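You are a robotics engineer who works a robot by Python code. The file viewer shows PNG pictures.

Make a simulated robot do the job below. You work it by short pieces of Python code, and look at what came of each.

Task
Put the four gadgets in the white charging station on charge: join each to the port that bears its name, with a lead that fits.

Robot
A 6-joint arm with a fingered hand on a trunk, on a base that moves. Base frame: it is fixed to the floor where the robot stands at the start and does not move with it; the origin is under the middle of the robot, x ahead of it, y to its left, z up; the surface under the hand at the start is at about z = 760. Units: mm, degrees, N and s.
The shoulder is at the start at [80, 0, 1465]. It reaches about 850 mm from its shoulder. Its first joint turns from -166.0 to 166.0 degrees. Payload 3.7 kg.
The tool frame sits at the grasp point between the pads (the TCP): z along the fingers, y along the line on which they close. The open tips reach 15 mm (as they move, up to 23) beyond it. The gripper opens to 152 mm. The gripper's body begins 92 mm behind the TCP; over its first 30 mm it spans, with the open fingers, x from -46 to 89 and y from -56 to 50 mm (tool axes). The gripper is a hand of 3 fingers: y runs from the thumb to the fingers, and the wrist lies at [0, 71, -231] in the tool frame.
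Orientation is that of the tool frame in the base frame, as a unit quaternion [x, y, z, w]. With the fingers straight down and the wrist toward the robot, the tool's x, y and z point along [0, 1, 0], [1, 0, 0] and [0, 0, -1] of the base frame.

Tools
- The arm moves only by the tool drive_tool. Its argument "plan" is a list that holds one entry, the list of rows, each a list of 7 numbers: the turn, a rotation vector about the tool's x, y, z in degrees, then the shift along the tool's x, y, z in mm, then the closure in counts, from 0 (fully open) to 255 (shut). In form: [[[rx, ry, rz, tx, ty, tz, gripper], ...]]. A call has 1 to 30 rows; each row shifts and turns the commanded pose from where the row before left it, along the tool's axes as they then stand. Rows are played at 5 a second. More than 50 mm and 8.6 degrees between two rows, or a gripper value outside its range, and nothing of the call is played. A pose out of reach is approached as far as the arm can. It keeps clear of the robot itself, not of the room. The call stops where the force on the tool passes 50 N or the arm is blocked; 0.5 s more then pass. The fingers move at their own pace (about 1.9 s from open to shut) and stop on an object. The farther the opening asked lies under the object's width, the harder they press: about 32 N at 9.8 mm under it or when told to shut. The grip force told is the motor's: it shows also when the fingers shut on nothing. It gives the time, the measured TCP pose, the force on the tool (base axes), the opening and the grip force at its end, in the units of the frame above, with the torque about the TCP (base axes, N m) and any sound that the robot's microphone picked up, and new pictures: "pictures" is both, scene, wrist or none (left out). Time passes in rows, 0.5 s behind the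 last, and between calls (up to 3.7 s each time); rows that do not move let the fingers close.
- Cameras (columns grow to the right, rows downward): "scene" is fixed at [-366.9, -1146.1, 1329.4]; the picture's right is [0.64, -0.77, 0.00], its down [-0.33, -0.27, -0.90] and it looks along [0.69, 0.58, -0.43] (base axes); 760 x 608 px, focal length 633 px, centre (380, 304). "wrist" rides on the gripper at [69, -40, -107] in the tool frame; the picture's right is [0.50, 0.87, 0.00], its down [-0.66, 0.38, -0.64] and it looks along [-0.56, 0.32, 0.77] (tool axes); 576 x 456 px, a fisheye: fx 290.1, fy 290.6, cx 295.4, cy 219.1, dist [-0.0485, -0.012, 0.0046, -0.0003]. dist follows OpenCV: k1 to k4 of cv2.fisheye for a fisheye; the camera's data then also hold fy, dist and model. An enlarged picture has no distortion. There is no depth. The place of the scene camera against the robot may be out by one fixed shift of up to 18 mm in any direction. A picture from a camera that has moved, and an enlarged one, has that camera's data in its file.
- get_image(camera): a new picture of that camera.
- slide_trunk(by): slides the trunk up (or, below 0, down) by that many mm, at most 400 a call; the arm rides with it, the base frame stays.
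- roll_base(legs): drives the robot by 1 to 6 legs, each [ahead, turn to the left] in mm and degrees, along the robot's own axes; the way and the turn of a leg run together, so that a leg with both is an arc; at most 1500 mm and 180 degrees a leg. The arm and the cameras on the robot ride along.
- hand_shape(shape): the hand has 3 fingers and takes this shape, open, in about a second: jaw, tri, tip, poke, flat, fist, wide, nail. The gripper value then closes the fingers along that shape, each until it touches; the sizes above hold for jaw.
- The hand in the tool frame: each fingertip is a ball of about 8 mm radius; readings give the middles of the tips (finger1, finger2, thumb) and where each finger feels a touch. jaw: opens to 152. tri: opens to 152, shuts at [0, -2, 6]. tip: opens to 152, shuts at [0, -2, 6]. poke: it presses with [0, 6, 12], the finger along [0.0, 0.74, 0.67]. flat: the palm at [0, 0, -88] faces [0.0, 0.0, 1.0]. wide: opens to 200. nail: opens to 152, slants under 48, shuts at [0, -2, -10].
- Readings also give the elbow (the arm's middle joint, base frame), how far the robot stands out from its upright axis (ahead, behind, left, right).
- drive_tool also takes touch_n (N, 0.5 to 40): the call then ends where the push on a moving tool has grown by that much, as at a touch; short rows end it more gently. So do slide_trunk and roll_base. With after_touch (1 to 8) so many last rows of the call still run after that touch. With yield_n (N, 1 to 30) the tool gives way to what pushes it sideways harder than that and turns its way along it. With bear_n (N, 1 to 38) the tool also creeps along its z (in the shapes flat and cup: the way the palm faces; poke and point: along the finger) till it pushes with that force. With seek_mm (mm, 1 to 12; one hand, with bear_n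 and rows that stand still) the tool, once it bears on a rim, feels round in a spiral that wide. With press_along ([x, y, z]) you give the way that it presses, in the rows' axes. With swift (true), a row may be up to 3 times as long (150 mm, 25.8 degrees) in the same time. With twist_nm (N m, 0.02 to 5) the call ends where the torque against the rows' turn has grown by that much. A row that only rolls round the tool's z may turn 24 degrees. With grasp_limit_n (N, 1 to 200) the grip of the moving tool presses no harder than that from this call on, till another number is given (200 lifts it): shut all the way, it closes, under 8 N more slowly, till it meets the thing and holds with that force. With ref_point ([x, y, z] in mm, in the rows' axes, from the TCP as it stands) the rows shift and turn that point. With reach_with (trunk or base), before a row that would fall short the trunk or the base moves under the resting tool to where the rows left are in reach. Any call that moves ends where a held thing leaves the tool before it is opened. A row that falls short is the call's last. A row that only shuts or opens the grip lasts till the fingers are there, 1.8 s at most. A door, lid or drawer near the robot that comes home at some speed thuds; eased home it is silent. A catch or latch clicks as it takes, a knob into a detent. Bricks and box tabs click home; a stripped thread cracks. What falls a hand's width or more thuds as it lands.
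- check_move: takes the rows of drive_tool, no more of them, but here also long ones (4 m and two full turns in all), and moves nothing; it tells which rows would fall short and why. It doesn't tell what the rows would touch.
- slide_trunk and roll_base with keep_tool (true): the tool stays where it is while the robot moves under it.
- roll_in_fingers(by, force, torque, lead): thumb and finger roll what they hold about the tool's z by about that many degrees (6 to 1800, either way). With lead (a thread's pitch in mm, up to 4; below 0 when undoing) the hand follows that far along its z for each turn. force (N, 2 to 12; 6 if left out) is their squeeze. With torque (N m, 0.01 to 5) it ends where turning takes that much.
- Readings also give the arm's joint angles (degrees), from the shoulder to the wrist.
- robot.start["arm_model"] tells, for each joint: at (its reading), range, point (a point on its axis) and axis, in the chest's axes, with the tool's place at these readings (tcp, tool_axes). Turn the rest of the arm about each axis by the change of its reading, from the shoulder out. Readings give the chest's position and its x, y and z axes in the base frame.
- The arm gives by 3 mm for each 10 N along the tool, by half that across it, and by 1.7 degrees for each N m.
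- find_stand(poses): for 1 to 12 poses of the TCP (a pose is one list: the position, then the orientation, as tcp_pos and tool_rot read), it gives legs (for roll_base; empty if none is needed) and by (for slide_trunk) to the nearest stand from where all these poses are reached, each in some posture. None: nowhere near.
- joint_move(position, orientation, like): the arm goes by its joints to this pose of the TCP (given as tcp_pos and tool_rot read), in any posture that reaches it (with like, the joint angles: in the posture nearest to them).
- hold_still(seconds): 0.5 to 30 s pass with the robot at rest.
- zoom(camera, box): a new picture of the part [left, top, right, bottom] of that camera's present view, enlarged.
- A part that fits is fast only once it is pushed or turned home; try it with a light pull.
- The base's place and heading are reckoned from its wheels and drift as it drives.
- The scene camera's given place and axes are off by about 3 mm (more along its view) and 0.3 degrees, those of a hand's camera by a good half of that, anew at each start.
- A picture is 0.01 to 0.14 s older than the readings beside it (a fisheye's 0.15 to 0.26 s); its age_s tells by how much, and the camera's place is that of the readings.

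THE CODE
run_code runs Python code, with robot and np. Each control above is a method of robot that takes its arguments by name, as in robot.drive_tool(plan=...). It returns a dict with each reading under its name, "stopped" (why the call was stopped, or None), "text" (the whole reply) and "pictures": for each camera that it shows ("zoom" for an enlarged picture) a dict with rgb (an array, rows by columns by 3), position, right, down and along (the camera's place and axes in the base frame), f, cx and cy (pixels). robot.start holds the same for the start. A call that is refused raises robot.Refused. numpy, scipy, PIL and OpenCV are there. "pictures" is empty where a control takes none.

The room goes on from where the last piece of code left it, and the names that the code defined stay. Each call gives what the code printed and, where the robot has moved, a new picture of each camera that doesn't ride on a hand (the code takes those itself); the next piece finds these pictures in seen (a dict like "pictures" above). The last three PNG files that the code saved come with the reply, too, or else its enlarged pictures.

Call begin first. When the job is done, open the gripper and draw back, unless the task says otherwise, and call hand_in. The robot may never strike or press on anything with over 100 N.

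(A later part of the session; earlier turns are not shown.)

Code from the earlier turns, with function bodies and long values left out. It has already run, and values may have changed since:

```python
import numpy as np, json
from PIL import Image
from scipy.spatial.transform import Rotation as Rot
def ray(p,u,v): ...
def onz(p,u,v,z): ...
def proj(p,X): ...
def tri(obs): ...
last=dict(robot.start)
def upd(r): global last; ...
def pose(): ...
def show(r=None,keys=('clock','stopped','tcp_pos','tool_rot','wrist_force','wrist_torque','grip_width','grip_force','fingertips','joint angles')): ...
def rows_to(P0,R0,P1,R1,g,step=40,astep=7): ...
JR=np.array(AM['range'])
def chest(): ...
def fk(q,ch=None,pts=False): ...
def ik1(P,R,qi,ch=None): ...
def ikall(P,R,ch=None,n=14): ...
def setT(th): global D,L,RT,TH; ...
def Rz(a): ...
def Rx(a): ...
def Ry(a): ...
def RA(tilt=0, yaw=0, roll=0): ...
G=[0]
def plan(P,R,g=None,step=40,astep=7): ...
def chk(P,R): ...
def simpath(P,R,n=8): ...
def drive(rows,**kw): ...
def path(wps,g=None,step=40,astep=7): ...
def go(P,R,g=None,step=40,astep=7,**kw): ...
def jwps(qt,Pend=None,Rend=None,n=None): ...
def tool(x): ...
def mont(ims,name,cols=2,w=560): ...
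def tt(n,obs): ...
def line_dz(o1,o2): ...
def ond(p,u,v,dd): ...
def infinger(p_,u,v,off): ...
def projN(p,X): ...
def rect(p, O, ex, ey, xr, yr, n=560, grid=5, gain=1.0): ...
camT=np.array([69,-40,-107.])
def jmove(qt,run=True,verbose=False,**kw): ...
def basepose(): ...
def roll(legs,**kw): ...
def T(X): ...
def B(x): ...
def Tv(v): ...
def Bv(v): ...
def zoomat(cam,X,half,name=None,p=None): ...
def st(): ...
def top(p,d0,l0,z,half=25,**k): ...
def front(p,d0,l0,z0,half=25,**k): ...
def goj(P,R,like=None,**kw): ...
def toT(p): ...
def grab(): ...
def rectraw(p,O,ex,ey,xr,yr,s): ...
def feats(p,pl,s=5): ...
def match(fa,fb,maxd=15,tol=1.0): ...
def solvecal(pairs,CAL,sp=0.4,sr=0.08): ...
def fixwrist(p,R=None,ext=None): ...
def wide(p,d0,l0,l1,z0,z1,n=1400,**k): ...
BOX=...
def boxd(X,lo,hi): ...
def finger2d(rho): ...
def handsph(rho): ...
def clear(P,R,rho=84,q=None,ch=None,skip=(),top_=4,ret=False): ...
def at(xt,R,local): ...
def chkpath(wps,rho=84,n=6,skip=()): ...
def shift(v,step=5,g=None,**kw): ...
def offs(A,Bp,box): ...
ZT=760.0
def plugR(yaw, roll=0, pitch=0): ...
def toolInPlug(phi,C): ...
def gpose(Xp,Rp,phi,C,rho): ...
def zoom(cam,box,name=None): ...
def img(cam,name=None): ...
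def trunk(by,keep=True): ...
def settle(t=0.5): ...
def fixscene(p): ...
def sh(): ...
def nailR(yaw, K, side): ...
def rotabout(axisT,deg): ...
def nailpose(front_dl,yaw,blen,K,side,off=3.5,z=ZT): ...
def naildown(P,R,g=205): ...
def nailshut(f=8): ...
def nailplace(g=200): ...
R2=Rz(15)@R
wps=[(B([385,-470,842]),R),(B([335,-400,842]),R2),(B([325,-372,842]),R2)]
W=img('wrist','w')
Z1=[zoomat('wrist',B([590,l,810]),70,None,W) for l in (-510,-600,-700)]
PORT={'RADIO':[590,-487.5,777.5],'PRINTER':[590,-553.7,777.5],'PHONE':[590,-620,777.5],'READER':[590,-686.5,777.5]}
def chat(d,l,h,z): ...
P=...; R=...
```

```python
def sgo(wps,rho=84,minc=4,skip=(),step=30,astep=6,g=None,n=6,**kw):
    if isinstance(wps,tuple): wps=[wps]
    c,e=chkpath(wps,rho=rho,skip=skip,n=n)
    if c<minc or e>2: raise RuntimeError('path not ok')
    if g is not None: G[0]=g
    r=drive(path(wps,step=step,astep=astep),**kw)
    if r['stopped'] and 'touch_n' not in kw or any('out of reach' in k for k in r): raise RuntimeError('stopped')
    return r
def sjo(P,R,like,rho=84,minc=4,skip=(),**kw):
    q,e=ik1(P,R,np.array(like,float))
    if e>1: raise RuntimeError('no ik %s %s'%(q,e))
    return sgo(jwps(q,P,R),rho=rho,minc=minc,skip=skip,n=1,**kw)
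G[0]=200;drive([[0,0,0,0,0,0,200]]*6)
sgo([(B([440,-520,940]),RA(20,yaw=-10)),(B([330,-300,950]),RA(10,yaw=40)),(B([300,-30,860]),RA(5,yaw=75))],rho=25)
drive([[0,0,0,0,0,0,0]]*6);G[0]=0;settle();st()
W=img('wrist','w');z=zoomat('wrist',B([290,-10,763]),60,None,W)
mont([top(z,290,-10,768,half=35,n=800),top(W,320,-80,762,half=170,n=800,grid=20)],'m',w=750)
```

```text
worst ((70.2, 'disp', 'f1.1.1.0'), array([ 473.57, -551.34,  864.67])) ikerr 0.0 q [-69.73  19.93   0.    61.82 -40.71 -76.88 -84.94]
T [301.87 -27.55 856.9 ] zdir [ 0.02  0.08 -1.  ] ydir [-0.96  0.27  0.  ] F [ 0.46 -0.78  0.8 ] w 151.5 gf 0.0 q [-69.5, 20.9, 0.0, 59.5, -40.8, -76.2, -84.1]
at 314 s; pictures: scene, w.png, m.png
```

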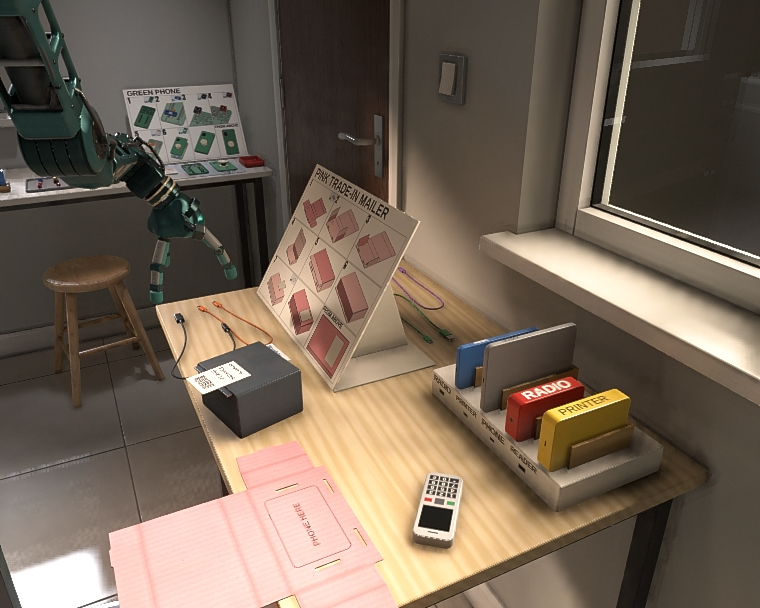

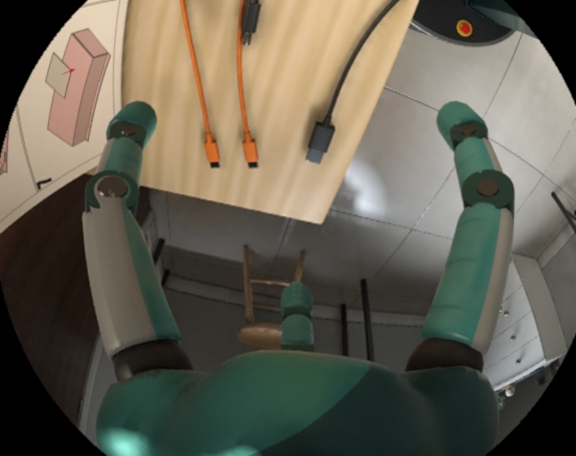

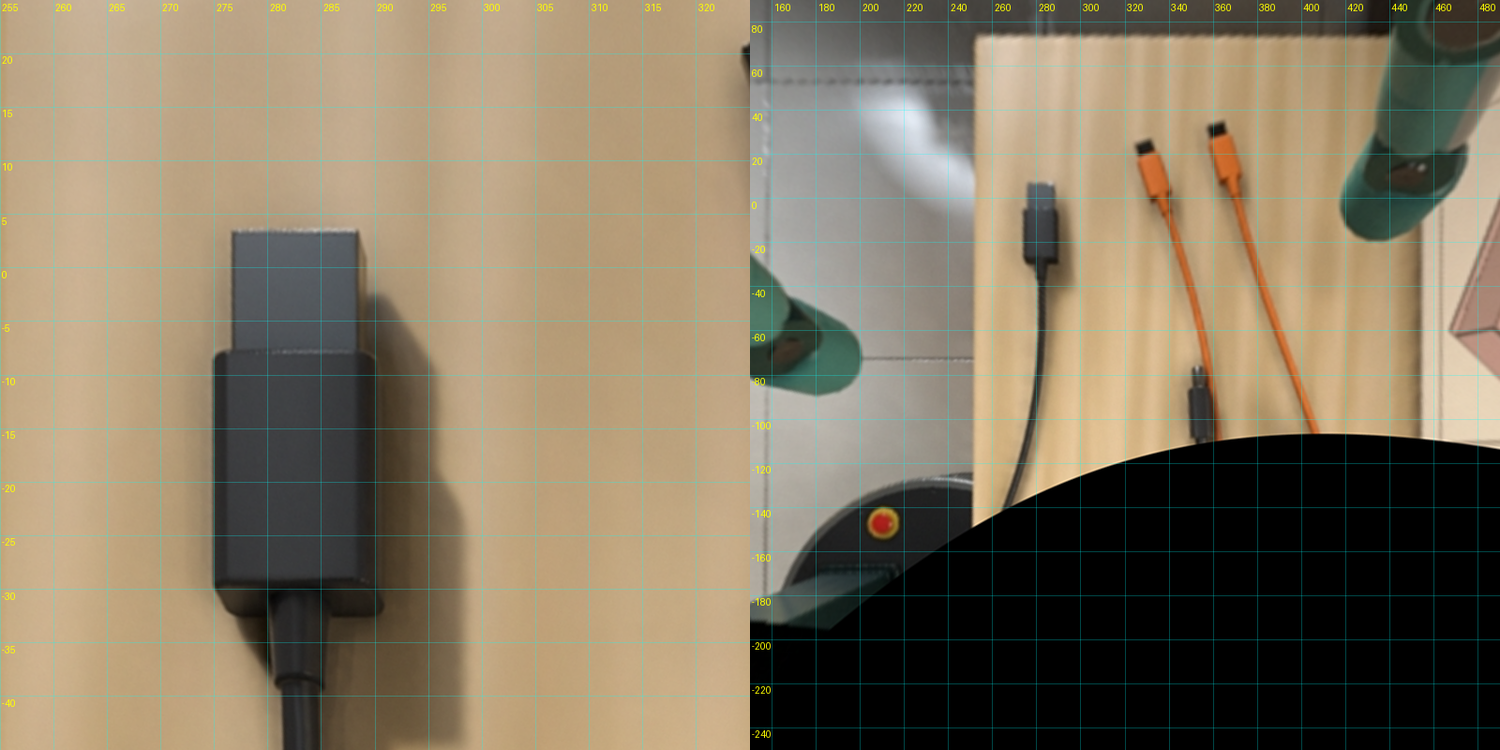

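```python
BOX['table']=([240,-792,730],[821,76,ZT])
Rp=plugR(90);Xf=B([282.5,-7.8,ZT+4]);Xp=Xf+Rp@[-16,0,6.5]
Pg,Rg=gpose(Xp,Rp,48,1,17)
for z in (1300,1250,1200):
    ch=chat(11,-412,0.6,z)
    for dl in (0,140):
        q,e=ik1(Pg+L*dl,Rg,[-42,25,0,62,34,-108,-13],ch);print(z,dl,q,round(e,1),clear(Pg+L*dl,Rg,20,q,ch))
```

```text
1300 0 [ -43.      8.49    0.     87.77   41.28 -103.88    6.35] 0.0 [(0.9, 'table', 'f3.0.0.0'), (82.2, 'disp', 'fore'), (86.0, 'label', 'fore'), (87.4, 'bar', 'fore')]
1300 140 [-55.82  29.74   0.    54.84  41.36 -86.65   8.31] 0.0 [(12.9, 'table', 'f3.1.0.3'), (113.5, 'foot', 'f2.1.1.0'), (114.9, 'sign', 'f2.1.1.0'), (138.3, 'gusset2', 'fore')]
1250 0 [ -43.      9.08    0.     97.88   43.6  -111.78   13.93] 0.0 [(0.9, 'table', 'f3.0.0.0'), (47.5, 'label', 'upper'), (53.8, 'disp', 'fore'), (55.0, 'bar', 'fore')]
1250 140 [-55.82  28.35   0.    68.21  41.52 -95.65  16.24] 0.0 [(12.9, 'table', 'f3.1.0.3'), (90.1, 'disp', 'upper'), (99.6, 'bar', 'upper'), (102.9, 'label', 'upper')]
1200 0 [ -43.89    9.59    0.    105.77   46.3  -115.     21.08] 15.3 [(0.9, 'table', 'f3.0.0.0'), (14.9, 'label', 'fore'), (22.2, 'disp', 'fore'), (24.0, 'bar', 'fore')]
1200 140 [ -55.82   29.05    0.     77.89   42.69 -103.36   23.29] 0.0 [(12.9, 'table', 'f3.1.0.3'), (51.8, 'disp', 'upper'), (64.7, 'bar', 'upper'), (70.7, 'label', 'upper')]
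at 314 s; pictures: none, as the robot has not moved
```

```python
G[0]=208;drive([[0,0,0,0,0,0,208]]*6)
sgo((B([300,-40,930]),RA(5,yaw=75)),rho=23)
dz=chest()[0][2]-1300
sjo(Pg+[0,0,dz+35],Rg,[-43,8,0,88,41,-104,6],rho=23);st()
trunk(-dz,keep=False)
sgo((Pg+[0,0,14],Rg),rho=23);settle();st();print(T(Pg))
W=img('wrist');z=zoomat('wrist',Xp,70,None,W);s=zoomat('scene',Xp,63)
mont([W,z,s,top(z,283,-20,768,half=30)],'m')
```

```text
worst ((93.0, 'table', 'f1.0.0.0'), array([301.56, -29.62, 869.08])) ikerr 0.0 q [-69.25  16.36   0.    82.68 -39.36 -89.84 -96.48]
worst ((144.0, 'table', 'f3.0.0.0'), array([279.78, -16.8 , 926.42])) ikerr 0.0 q [ -42.94    8.71    0.     95.1    42.79 -109.51   11.59]
T [282.11 -22.99 986.1 ] zdir [ 0.01  0.74 -0.67] ydir [0.87 0.33 0.38] F [-0.09  0.94 -0.4 ] w 27.8 gf 0.1 q [-43.2, 8.5, 0.0, 95.2, 42.6, -109.0, 11.8]
trunk None 1302.1
worst ((13.8, 'table', 'f3.0.0.0'), array([282.5 , -22.57, 794.83])) ikerr 0.0 q [ -43.02    8.47    0.     90.39   41.74 -105.79    8.16]
T [282.89 -21.55 794.6 ] zdir [ 0.    0.75 -0.67] ydir [0.87 0.33 0.37] F [-0.29 -0.57 -0.1 ] w 27.8 gf 0.0 q [-42.9, 8.5, 0.0, 90.2, 42.0, -105.5, 7.9]
[282.5  -22.57 780.83]
at 331 s; pictures: scene, m.png
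```

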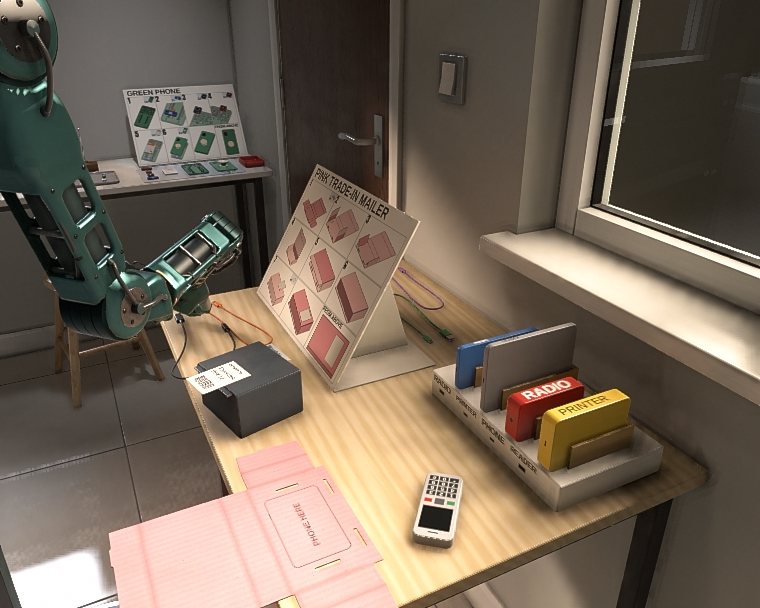

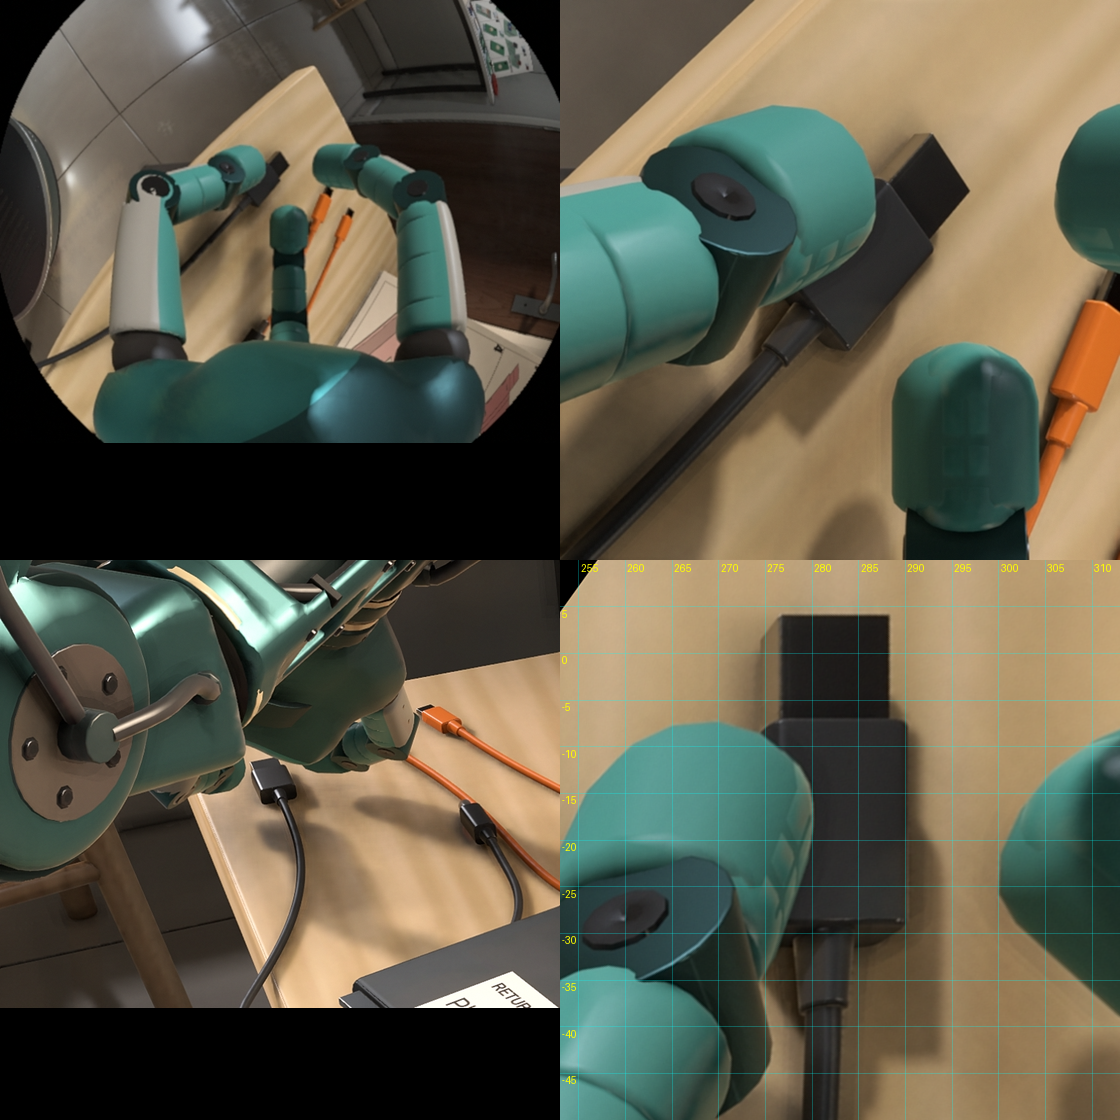

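```python
G[0]=213
shift([-0.4,0,-20],step=1.5,touch_n=2);settle();sh()
shift([0,0,-2],step=.5);settle();sh()
G[0]=255;drive([[0,0,0,0,0,0,255]]*4,grasp_limit_n=5);settle();sh()
z0=zoomat('wrist',Xp,60);s0=zoomat('scene',Xp,40)
mont([z0,s0],'m')
```

```text
STOP: stopped in row 11: the force on the tool changed by as much as was asked; the commanded pose now lies on the row's line, as far along as the tool got []
T [281.67 -21.76 781.9 ] F [ 0.01 -0.05  0.96] w 23.7 gf 0.0 tips [[18.2, 10.1, 6.0], [-17.4, 9.6, 6.3], [-0.3, -21.4, 5.6]] touch [None, None, [-5.6, -22.8, 15.9]]
T [282.05 -21.15 781.1 ] F [-0.01  0.69  3.07] w 24.6 gf 0.0 tips [[18.2, 10.1, 6.0], [-17.4, 9.6, 6.3], [-0.4, -20.7, 5.5]] touch [None, None, [-4.8, -22.4, 15.0]]
T [281.22 -22.73 780.9 ] F [-0.33 -0.05  1.4 ] w 9.0 gf 5.1 tips [[2.4, 1.7, 3.2], [-11.5, 7.3, 6.3], [0.1, -13.4, 6.4]] touch [None, [-11.5, 0.5, 10.7], [-3.9, -11.4, 8.2]]
at 338 s; pictures: scene, m.png
```

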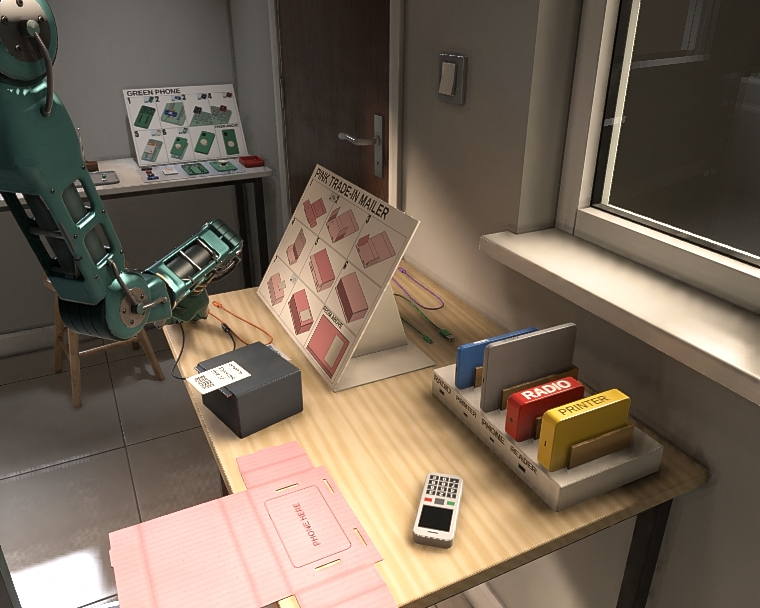

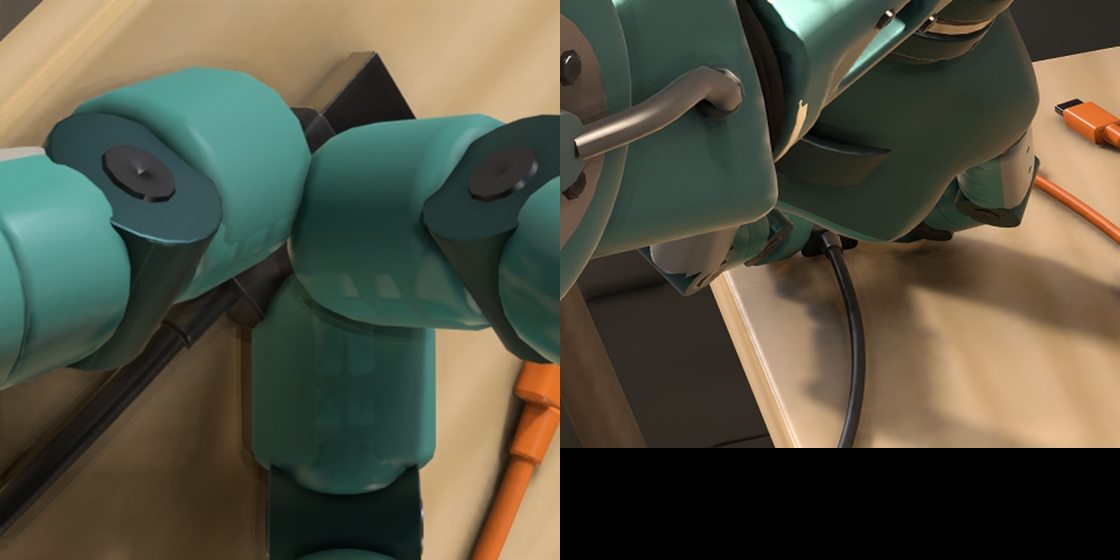

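```python
shift([0,0,12],step=3);settle();sh()
z0=zoomat('wrist',tool([0,0,10]),60);s0=zoomat('scene',Xp,40)
mont([z0,s0],'m')
```

```text
T [281.08 -22.9  791.8 ] F [-0.33 -0.3   0.02] w 9.0 gf 3.0 tips [[4.2, 2.1, 3.3], [-10.0, 6.9, 5.0], [0.0, -13.4, 5.3]] touch [None, None, [-2.9, -11.0, 11.5]]
at 340 s; pictures: scene, m.png
```

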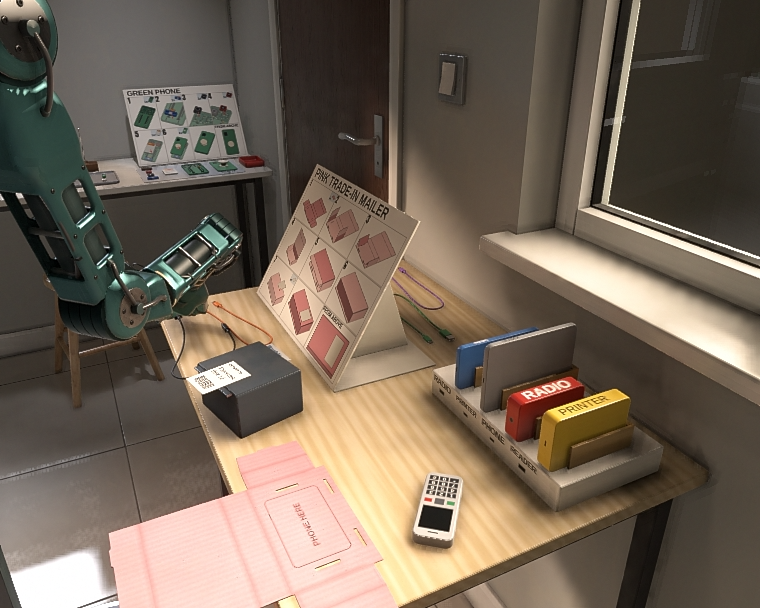

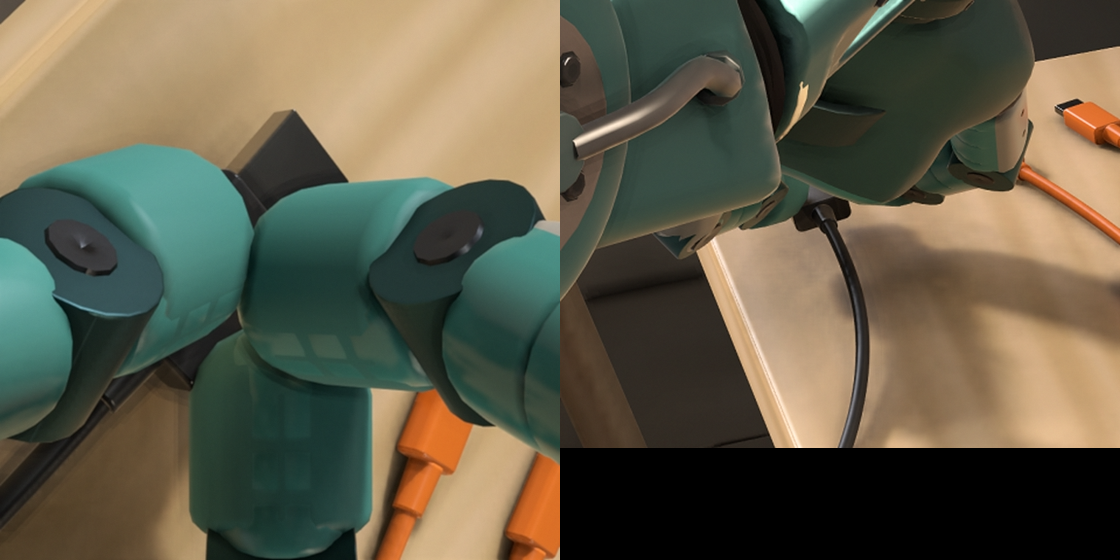

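```python
shift([10,140,-2],step=6);settle();sh()
W=img('wrist');z0=zoomat('wrist',tool([0,0,10]),60);s0=zoom('scene',[120,260,300,404])
mont([W,z0,s0],'m')
```

```text
T [291.52 118.14 789.7 ] F [-0.27  0.06 -0.23] w 9.0 gf 3.2 tips [[4.2, 2.1, 3.3], [-10.0, 6.9, 5.0], [0.0, -13.4, 5.3]] touch [None, None, [-2.6, -11.3, 11.0]]
at 345 s; pictures: scene, m.png
```

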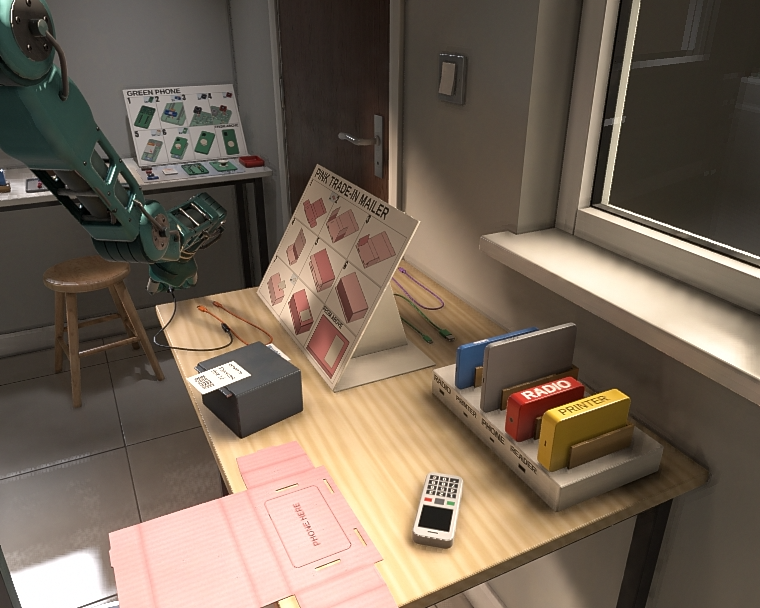

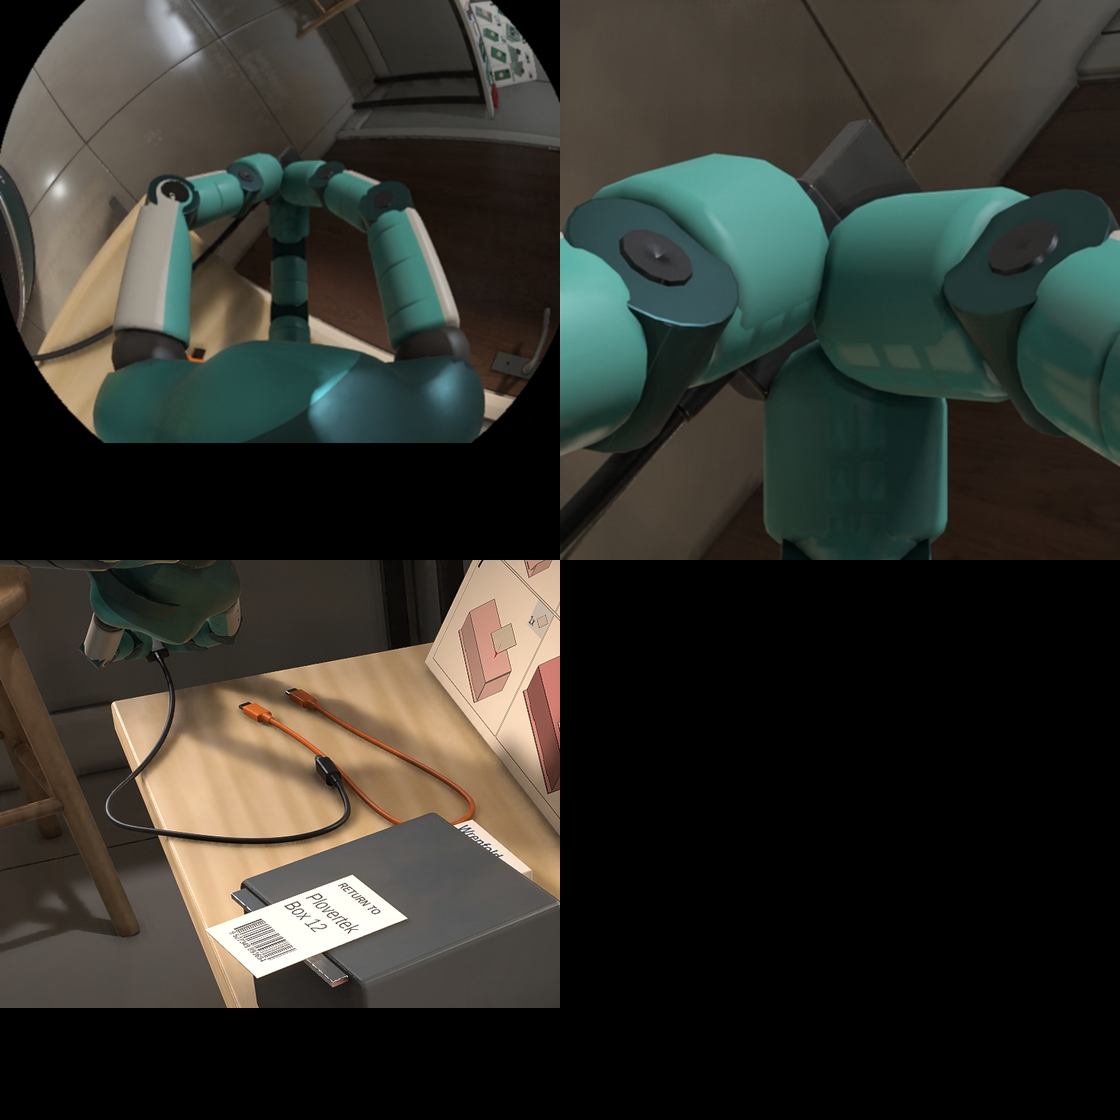

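```python
shift([22,0,0],step=5);shift([0,0,-9],step=2,touch_n=2);settle();sh()
G[0]=205;drive([[0,0,0,0,0,0,205]]*4);settle(1);sh()
W=img('wrist');z0=zoomat('wrist',tool([0,0,15]),70);s0=zoom('scene',[120,260,300,404]);s1=zoomat('scene',tool([0,0,15]),40)
mont([W,z0,s0,s1],'m')
```

```text
T [314.7  118.94 781.  ] F [-0.36  0.2  -0.17] w 9.0 gf 2.9 tips [[4.2, 2.1, 3.3], [-10.0, 6.9, 5.0], [0.0, -13.4, 5.3]] touch [None, None, [-2.5, -11.3, 10.9]]
T [314.74 118.84 781.  ] F [0.27 0.25 0.06] w 30.1 gf 0.1 tips [[20.2, 10.6, 5.4], [-19.5, 12.9, 6.2], [0.1, -22.4, 7.0]] touch None
at 355 s; pictures: scene, m.png
```

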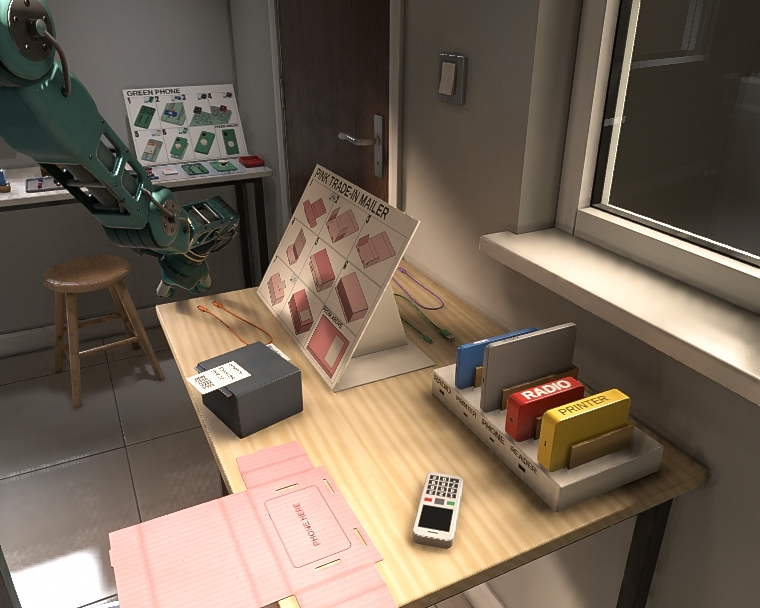

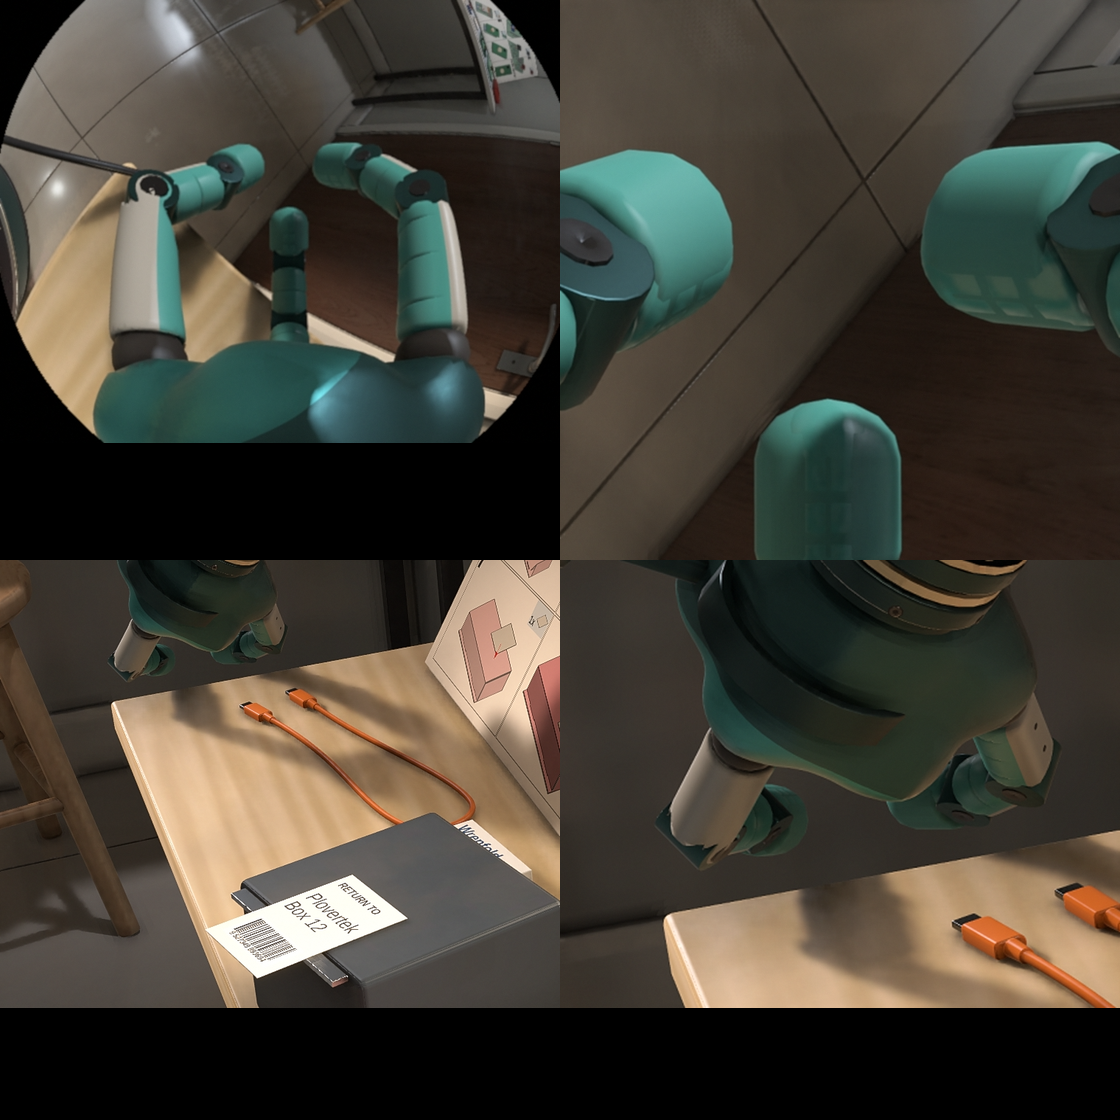

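```python
r=settle(2);print(r['text'])
W=img('wrist');Image.fromarray(W['rgb']).resize((1152,912),Image.LANCZOS).save('w.png')
s0=zoom('scene',[0,300,300,540],'z1')
```

```text
clock: 356.7
tcp_pos: [311.9, -24.0, 781.0]
tool_rot: [0.611, 0.678, 0.389, -0.126]
wrist_force: [0.2, -0.3, 0.0]
mean force: [0.05, 0.1, 0.07]
wrist_torque: [0.0, 0.03, -0.01]
grip_width: 30.1
grip_force: 0.0
shape: tip
fingertips: [[20.2, 10.6, 5.4], [-19.5, 12.9, 6.2], [0.1, -22.4, 7.0]]
joint angles: [-52.6, 34.9, 0.0, 44.8, 41.7, -84.9, 2.6]
elbow: [86.7, -310.2, 1044.6]
trunk travel left (down, up): [-662.0, 178.0]
robot x, y, heading: [-184.2, -386.8, -23.5]
stands out: [430.0, 268.0, 559.0, 304.0]
chest position: [-181.3, -385.7, 1302.1]
chest axes: [[0.9179, -0.3968, 0.0], [0.3968, 0.9179, -0.0001], [0.0001, 0.0001, 1.0]]
at 357 s; pictures: scene, w.png, z1.png
```

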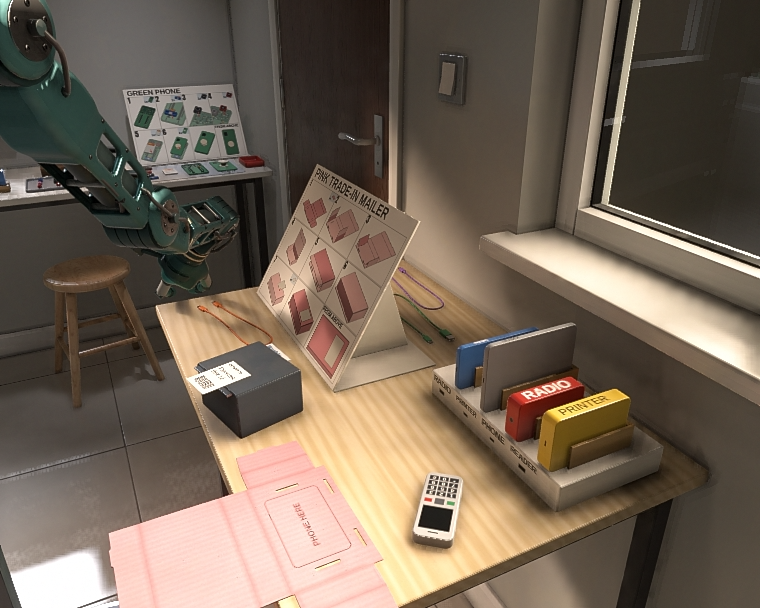

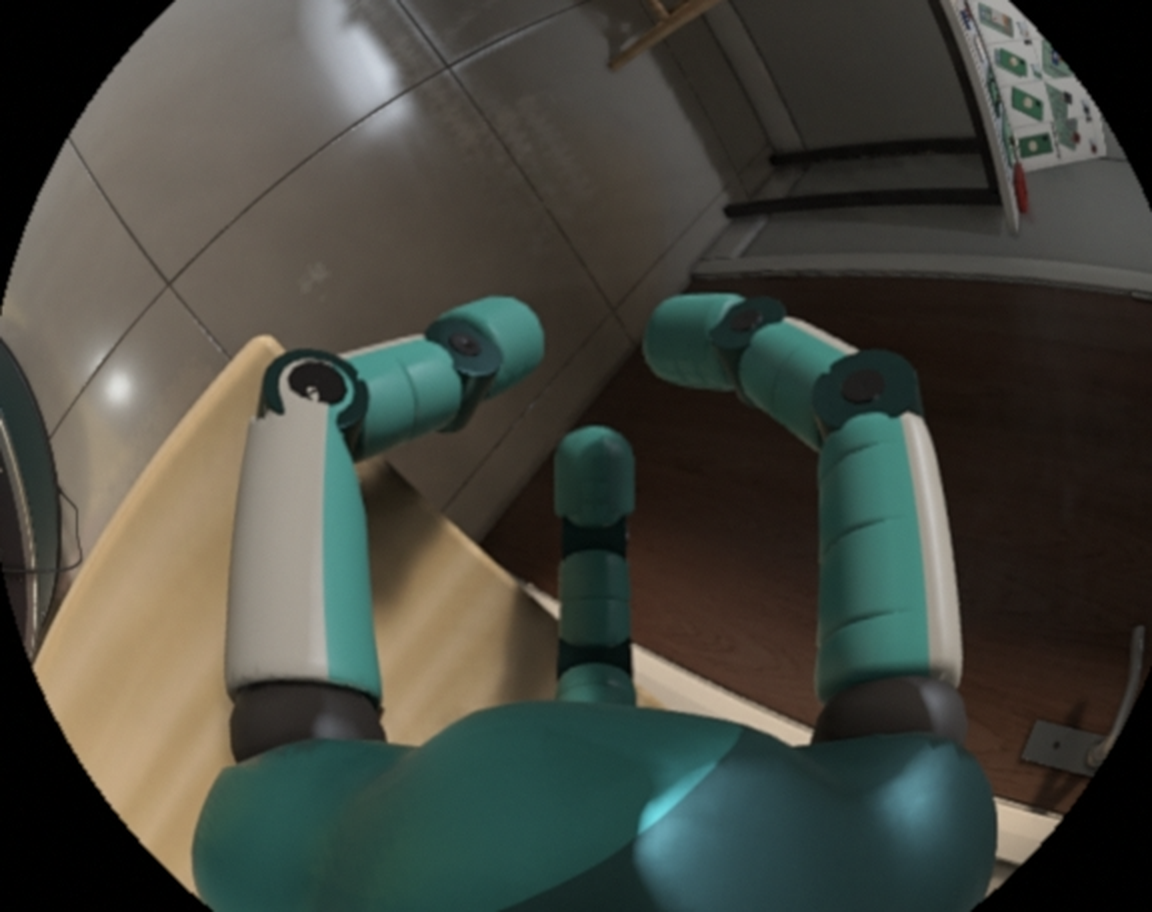

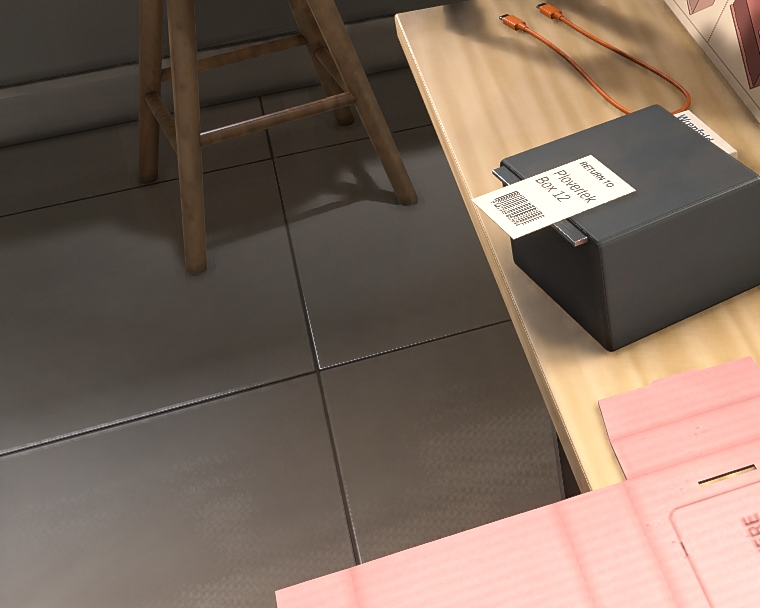

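```python
za=zoom('wrist',[0,215,90,315],'z1')
shift([0,0,60],step=20);trunk(150,keep=False)
R=RA(0,yaw=10);P=B([190,-80,900])
print(ikall(P,R),ikall(P,RA(0,yaw=60)),ikall(B([150,-60,850]),RA(0,yaw=120)))
```

```text
trunk None 1451.1
[] [array([ -83.66,   11.81,    0.  ,   87.22,  -39.33, -112.4 ,  -76.84])] [array([ -89.99,    3.1 ,    0.  ,   87.66,  -36.03,  -72.22, -113.79])]
at 360 s; pictures: scene, z1.png
```

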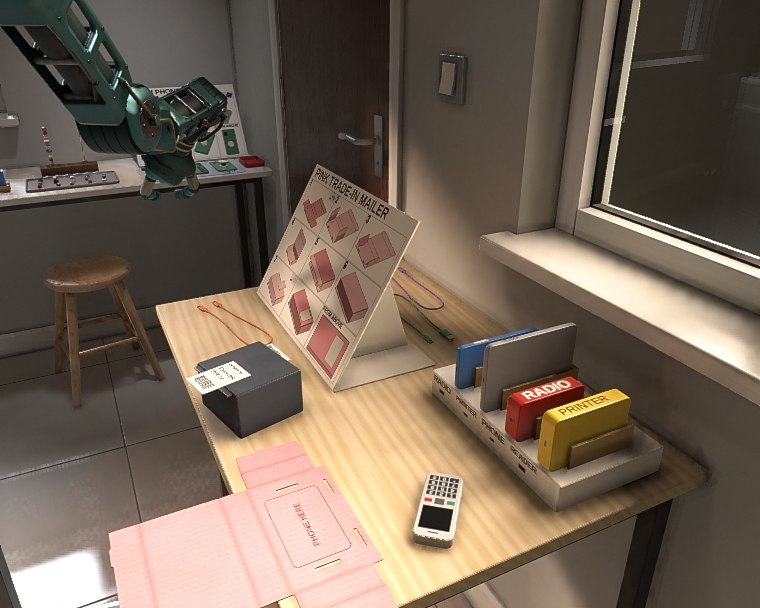

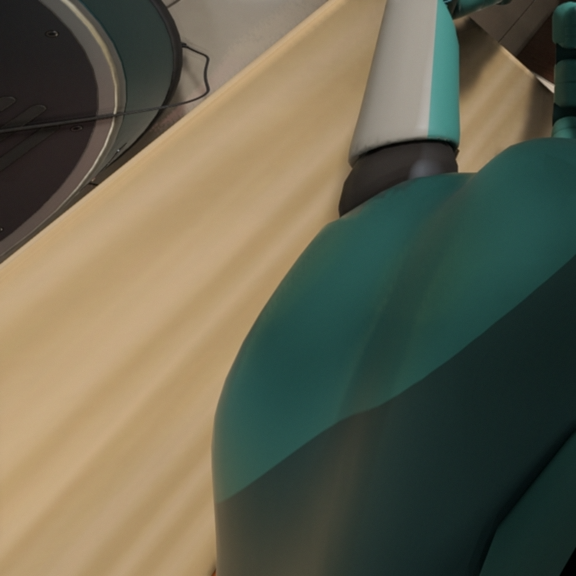

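```python
def viewsearch(target,dmax=700,n=6000,span=(35,35,0,45,45,35,60),zmin=0,minc=40,rho=84,seed=0,wq=0.15,wd=0.0):
    rng=np.random.default_rng(seed);qs=np.array(last['joint angles']);best=[]
    for k in range(n):
        q=np.clip(qs+rng.uniform(-1,1,7)*np.array(span),JR[:,0]+5*(JR[:,1]>0),JR[:,1]-5*(JR[:,1]>0))
        P,R=fk(q)
        if P[2]<zmin: continue
        c=P+R@camT;v=target-c;dist=np.linalg.norm(v);v/=dist
        if dist>dmax: continue
        a=np.degrees(np.arccos(np.clip(v@(R@np.array([-.33,.19,.92])),-1,1)))
        best.append((a+wq*np.abs(q-qs).max()+wd*dist,a,q,P,R,c))
    best.sort(key=lambda x:x[0]);out=[]
    for b in best[:200]:
        if T(b[5])[0]<215 and clear(b[3],b[4],rho,b[2])[0][0]>minc: out.append(b)
        if len(out)>=4: break
    for b in out: print(round(b[1]),b[2],T(b[3]),T(b[5]),Tv(b[4][:,2]))
    return out
st()
o=viewsearch(B([150,-220,280]),dmax=800,span=(50,35,0,45,70,35,100),zmin=830)
```

```text
T [313.68 118.27 988.7 ] zdir [ 0.    0.75 -0.67] ydir [0.87 0.33 0.37] F [-1.03  1.08 -0.6 ] w 30.2 gf 0.2 q [-52.6, 32.1, 0.0, 62.7, 41.7, -96.3, 12.8]
9 [-58.06  19.79   0.    56.33  48.63 -98.95  56.3 ] [177.87 -41.04 837.95] [166.36  14.19 958.9 ] [-0.22  0.13 -0.97]
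9 [ -48.33   -0.57    0.     92.47   43.36 -110.     64.4 ] [ 196.72 -152.02  861.94] [177.18 -90.57 978.78] [-0.08  0.11 -0.99]
8 [-70.3   23.23   0.    53.17  49.39 -96.29  71.63] [106.53 -26.78 846.87] [ 94.69  48.97 956.1 ] [-0.22 -0.04 -0.97]
11 [ -72.72   25.3     0.     52.32   50.14 -100.63   59.6 ] [ 85.85  -5.3  862.94] [ 64.44  49.36 982.79] [-0.27  0.05 -0.96]
at 360 s; pictures: none, as the robot has not moved
```

```python
b=o[0];sgo(jwps(b[2]),rho=23,n=1,minc=20);G[0]=0;drive([[0,0,0,0,0,0,0]]*5);settle();st()
WA=img('wrist','w');zA=zoomat('wrist',B([120,-230,260]),70,None,WA)
Image.fromarray((255*(zA['rgb']/255.)**.55).astype(np.uint8)).resize((1000,1000),Image.LANCZOS).save('z1.png')
```

```text
worst ((76.5, 'table', 'f2.0.0.0'), array([194.46, -19.5 , 849.32])) ikerr 0.0 q [-58.06  19.79   0.    56.33  48.63 -98.95  56.3 ]
T [177.02 -42.41 840.5 ] zdir [-0.22  0.13 -0.97] ydir [ 0.97 -0.03 -0.23] F [ 0.44 -0.24 -0.2 ] w 149.2 gf 0.1 q [-57.8, 20.1, 0.0, 56.1, 48.7, -99.4, 56.4]
at 367 s; pictures: scene, w.png, z1.png
```

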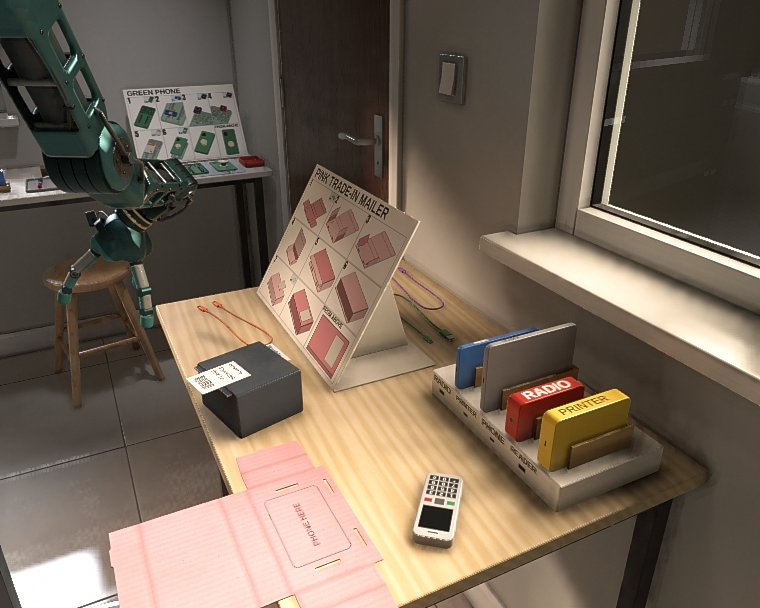

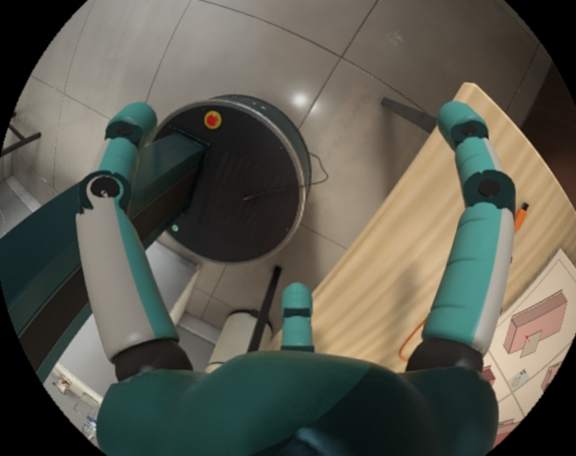

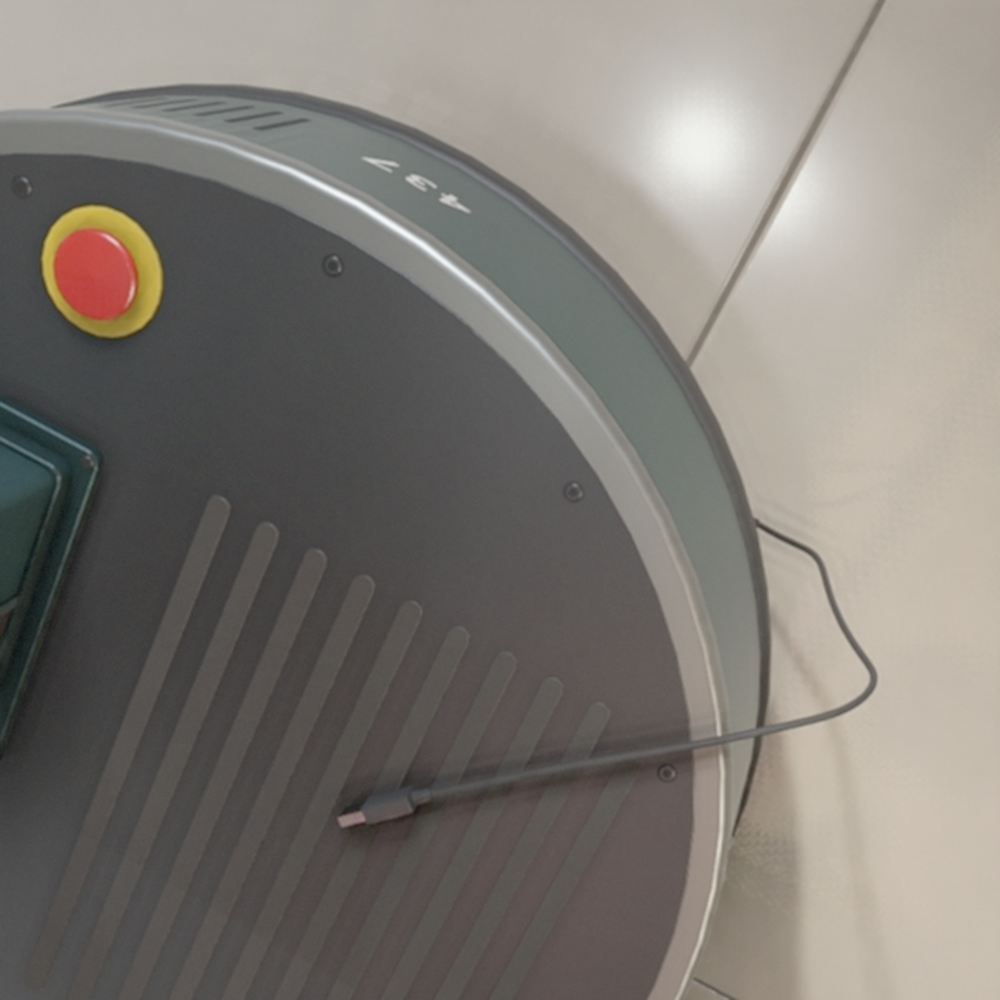

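```python
k=576/1000
for n_,uv in dict(barrel=(388,806),relief=(430,796),rim=(720,740),bend=(875,680),estop=(97,275)).items():
    print(n_,[T(onz(zA,uv[0]*k,uv[1]*k,z)) for z in (230,260,290)])
print('end',T(onz(zA,757*k,522*k,0)),T(onz(zA,820*k,560*k,0)))
print('estop',tri([(zA,97*k,275*k),(W,0,0)])[1] if False else '')
for z in (330,280,262):
  for yaw in (90,0,-90):
    R=RA(0,yaw=yaw);P=B([110,-370,z])
    r=robot.find_stand(poses=[[*P.tolist(),*Rot.from_matrix(R).as_quat().tolist()]]);print(z,yaw,r['text'][:200].replace('\n',' | '))
```

```text
barrel [array([ 116.57, -377.7 ,  230.  ]), array([ 118.52, -361.65,  260.  ]), array([ 120.47, -345.61,  290.  ])]
relief [array([ 131.18, -363.09,  230.  ]), array([ 132.53, -347.64,  260.  ]), array([ 133.89, -332.19,  290.  ])]
rim [array([ 230.13, -272.23,  230.  ]), array([ 227.45, -260.49,  260.  ]), array([ 224.77, -248.74,  290.  ])]
bend [array([ 273.12, -215.08,  230.  ]), array([ 268.68, -205.67,  260.  ]), array([ 264.25, -196.25,  290.  ])]
estop [array([ -80.58, -228.51,  230.  ]), array([ -70.59, -218.55,  260.  ]), array([ -60.6 , -208.58,  290.  ])]
end [ 207.96 -243.9     0.  ] [ 247.25 -244.73    0.  ]
estop 
330 90 legs: [[0.0, -90.0], [75.0, 0.0], [0.0, 90.0]] | by: -500.0
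330 0 legs: [] | by: -500.0
330 -90 legs: [[0.0, -90.0], [75.0, 0.0], [0.0, 90.0]] | by: -500.0
280 90 legs: [[0.0, -90.0], [75.0, 0.0], [0.0, 90.0]] | by: -500.0
280 0 legs: [] | by: -500.0
280 -90 legs: [] | by: -600.0
262 90 legs: [[-225.0, 0.0]] | by: -600.0
262 0 legs: [[0.0, -14.0], [-309.2, 0.0], [0.0, 14.0]] | by: -600.0
262 -90 legs: [[0.0, -90.0], [-450.0, 0.0], [0.0, 90.0]] | by: -700.0
at 367 s; pictures: scene
```

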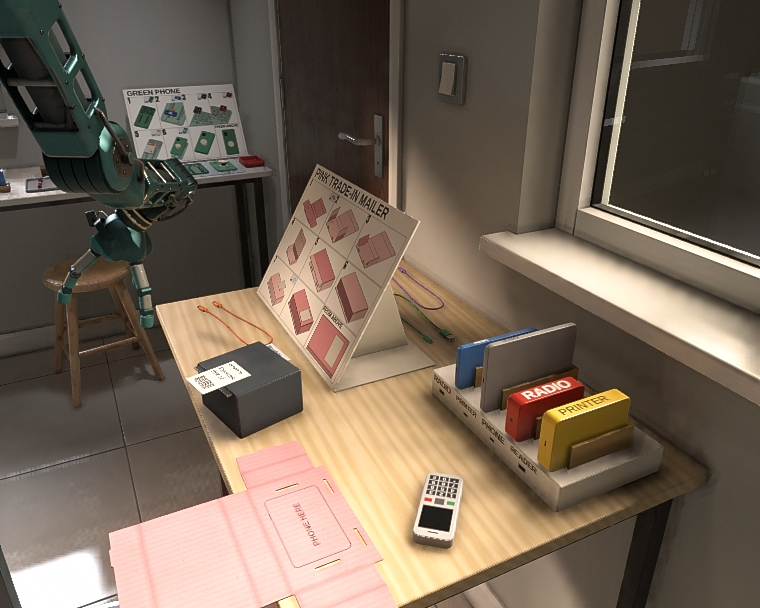

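```python
def bright(p,name,g=.6,n=900): Image.fromarray((255*(p['rgb']/255.)**g).astype(np.uint8)).resize((n,int(n*p['rgb'].shape[0]/p['rgb'].shape[1])),Image.LANCZOS).save(name+'.png')
r=roll([[-150,0]]);print(r['text'][:300]);settle(1)
W=img('wrist');z=zoom('wrist',[220,100,400,280]);bright(z,'z1')
```

```text
roll None [-139.41 -414.7     0.7 ]
clock: 368.7
tcp_pos: [-13.7, -56.1, 839.1]
tool_rot: [0.845, 0.519, -0.01, -0.13]
wrist_force: [-0.6, -0.1, -0.5]
wrist_torque: [-0.02, 0.06, -0.03]
grip_width: 149.2
grip_force: 0.1
shape: tip
fingertips: [[73.1, 42.2, 6.2], [-72.5, 41.6, 7.4], [-0.1, -84.1, 6.3]]
joint angles: [-57.8, 20.1, 0.0,
at 370 s; pictures: scene, z1.png
```

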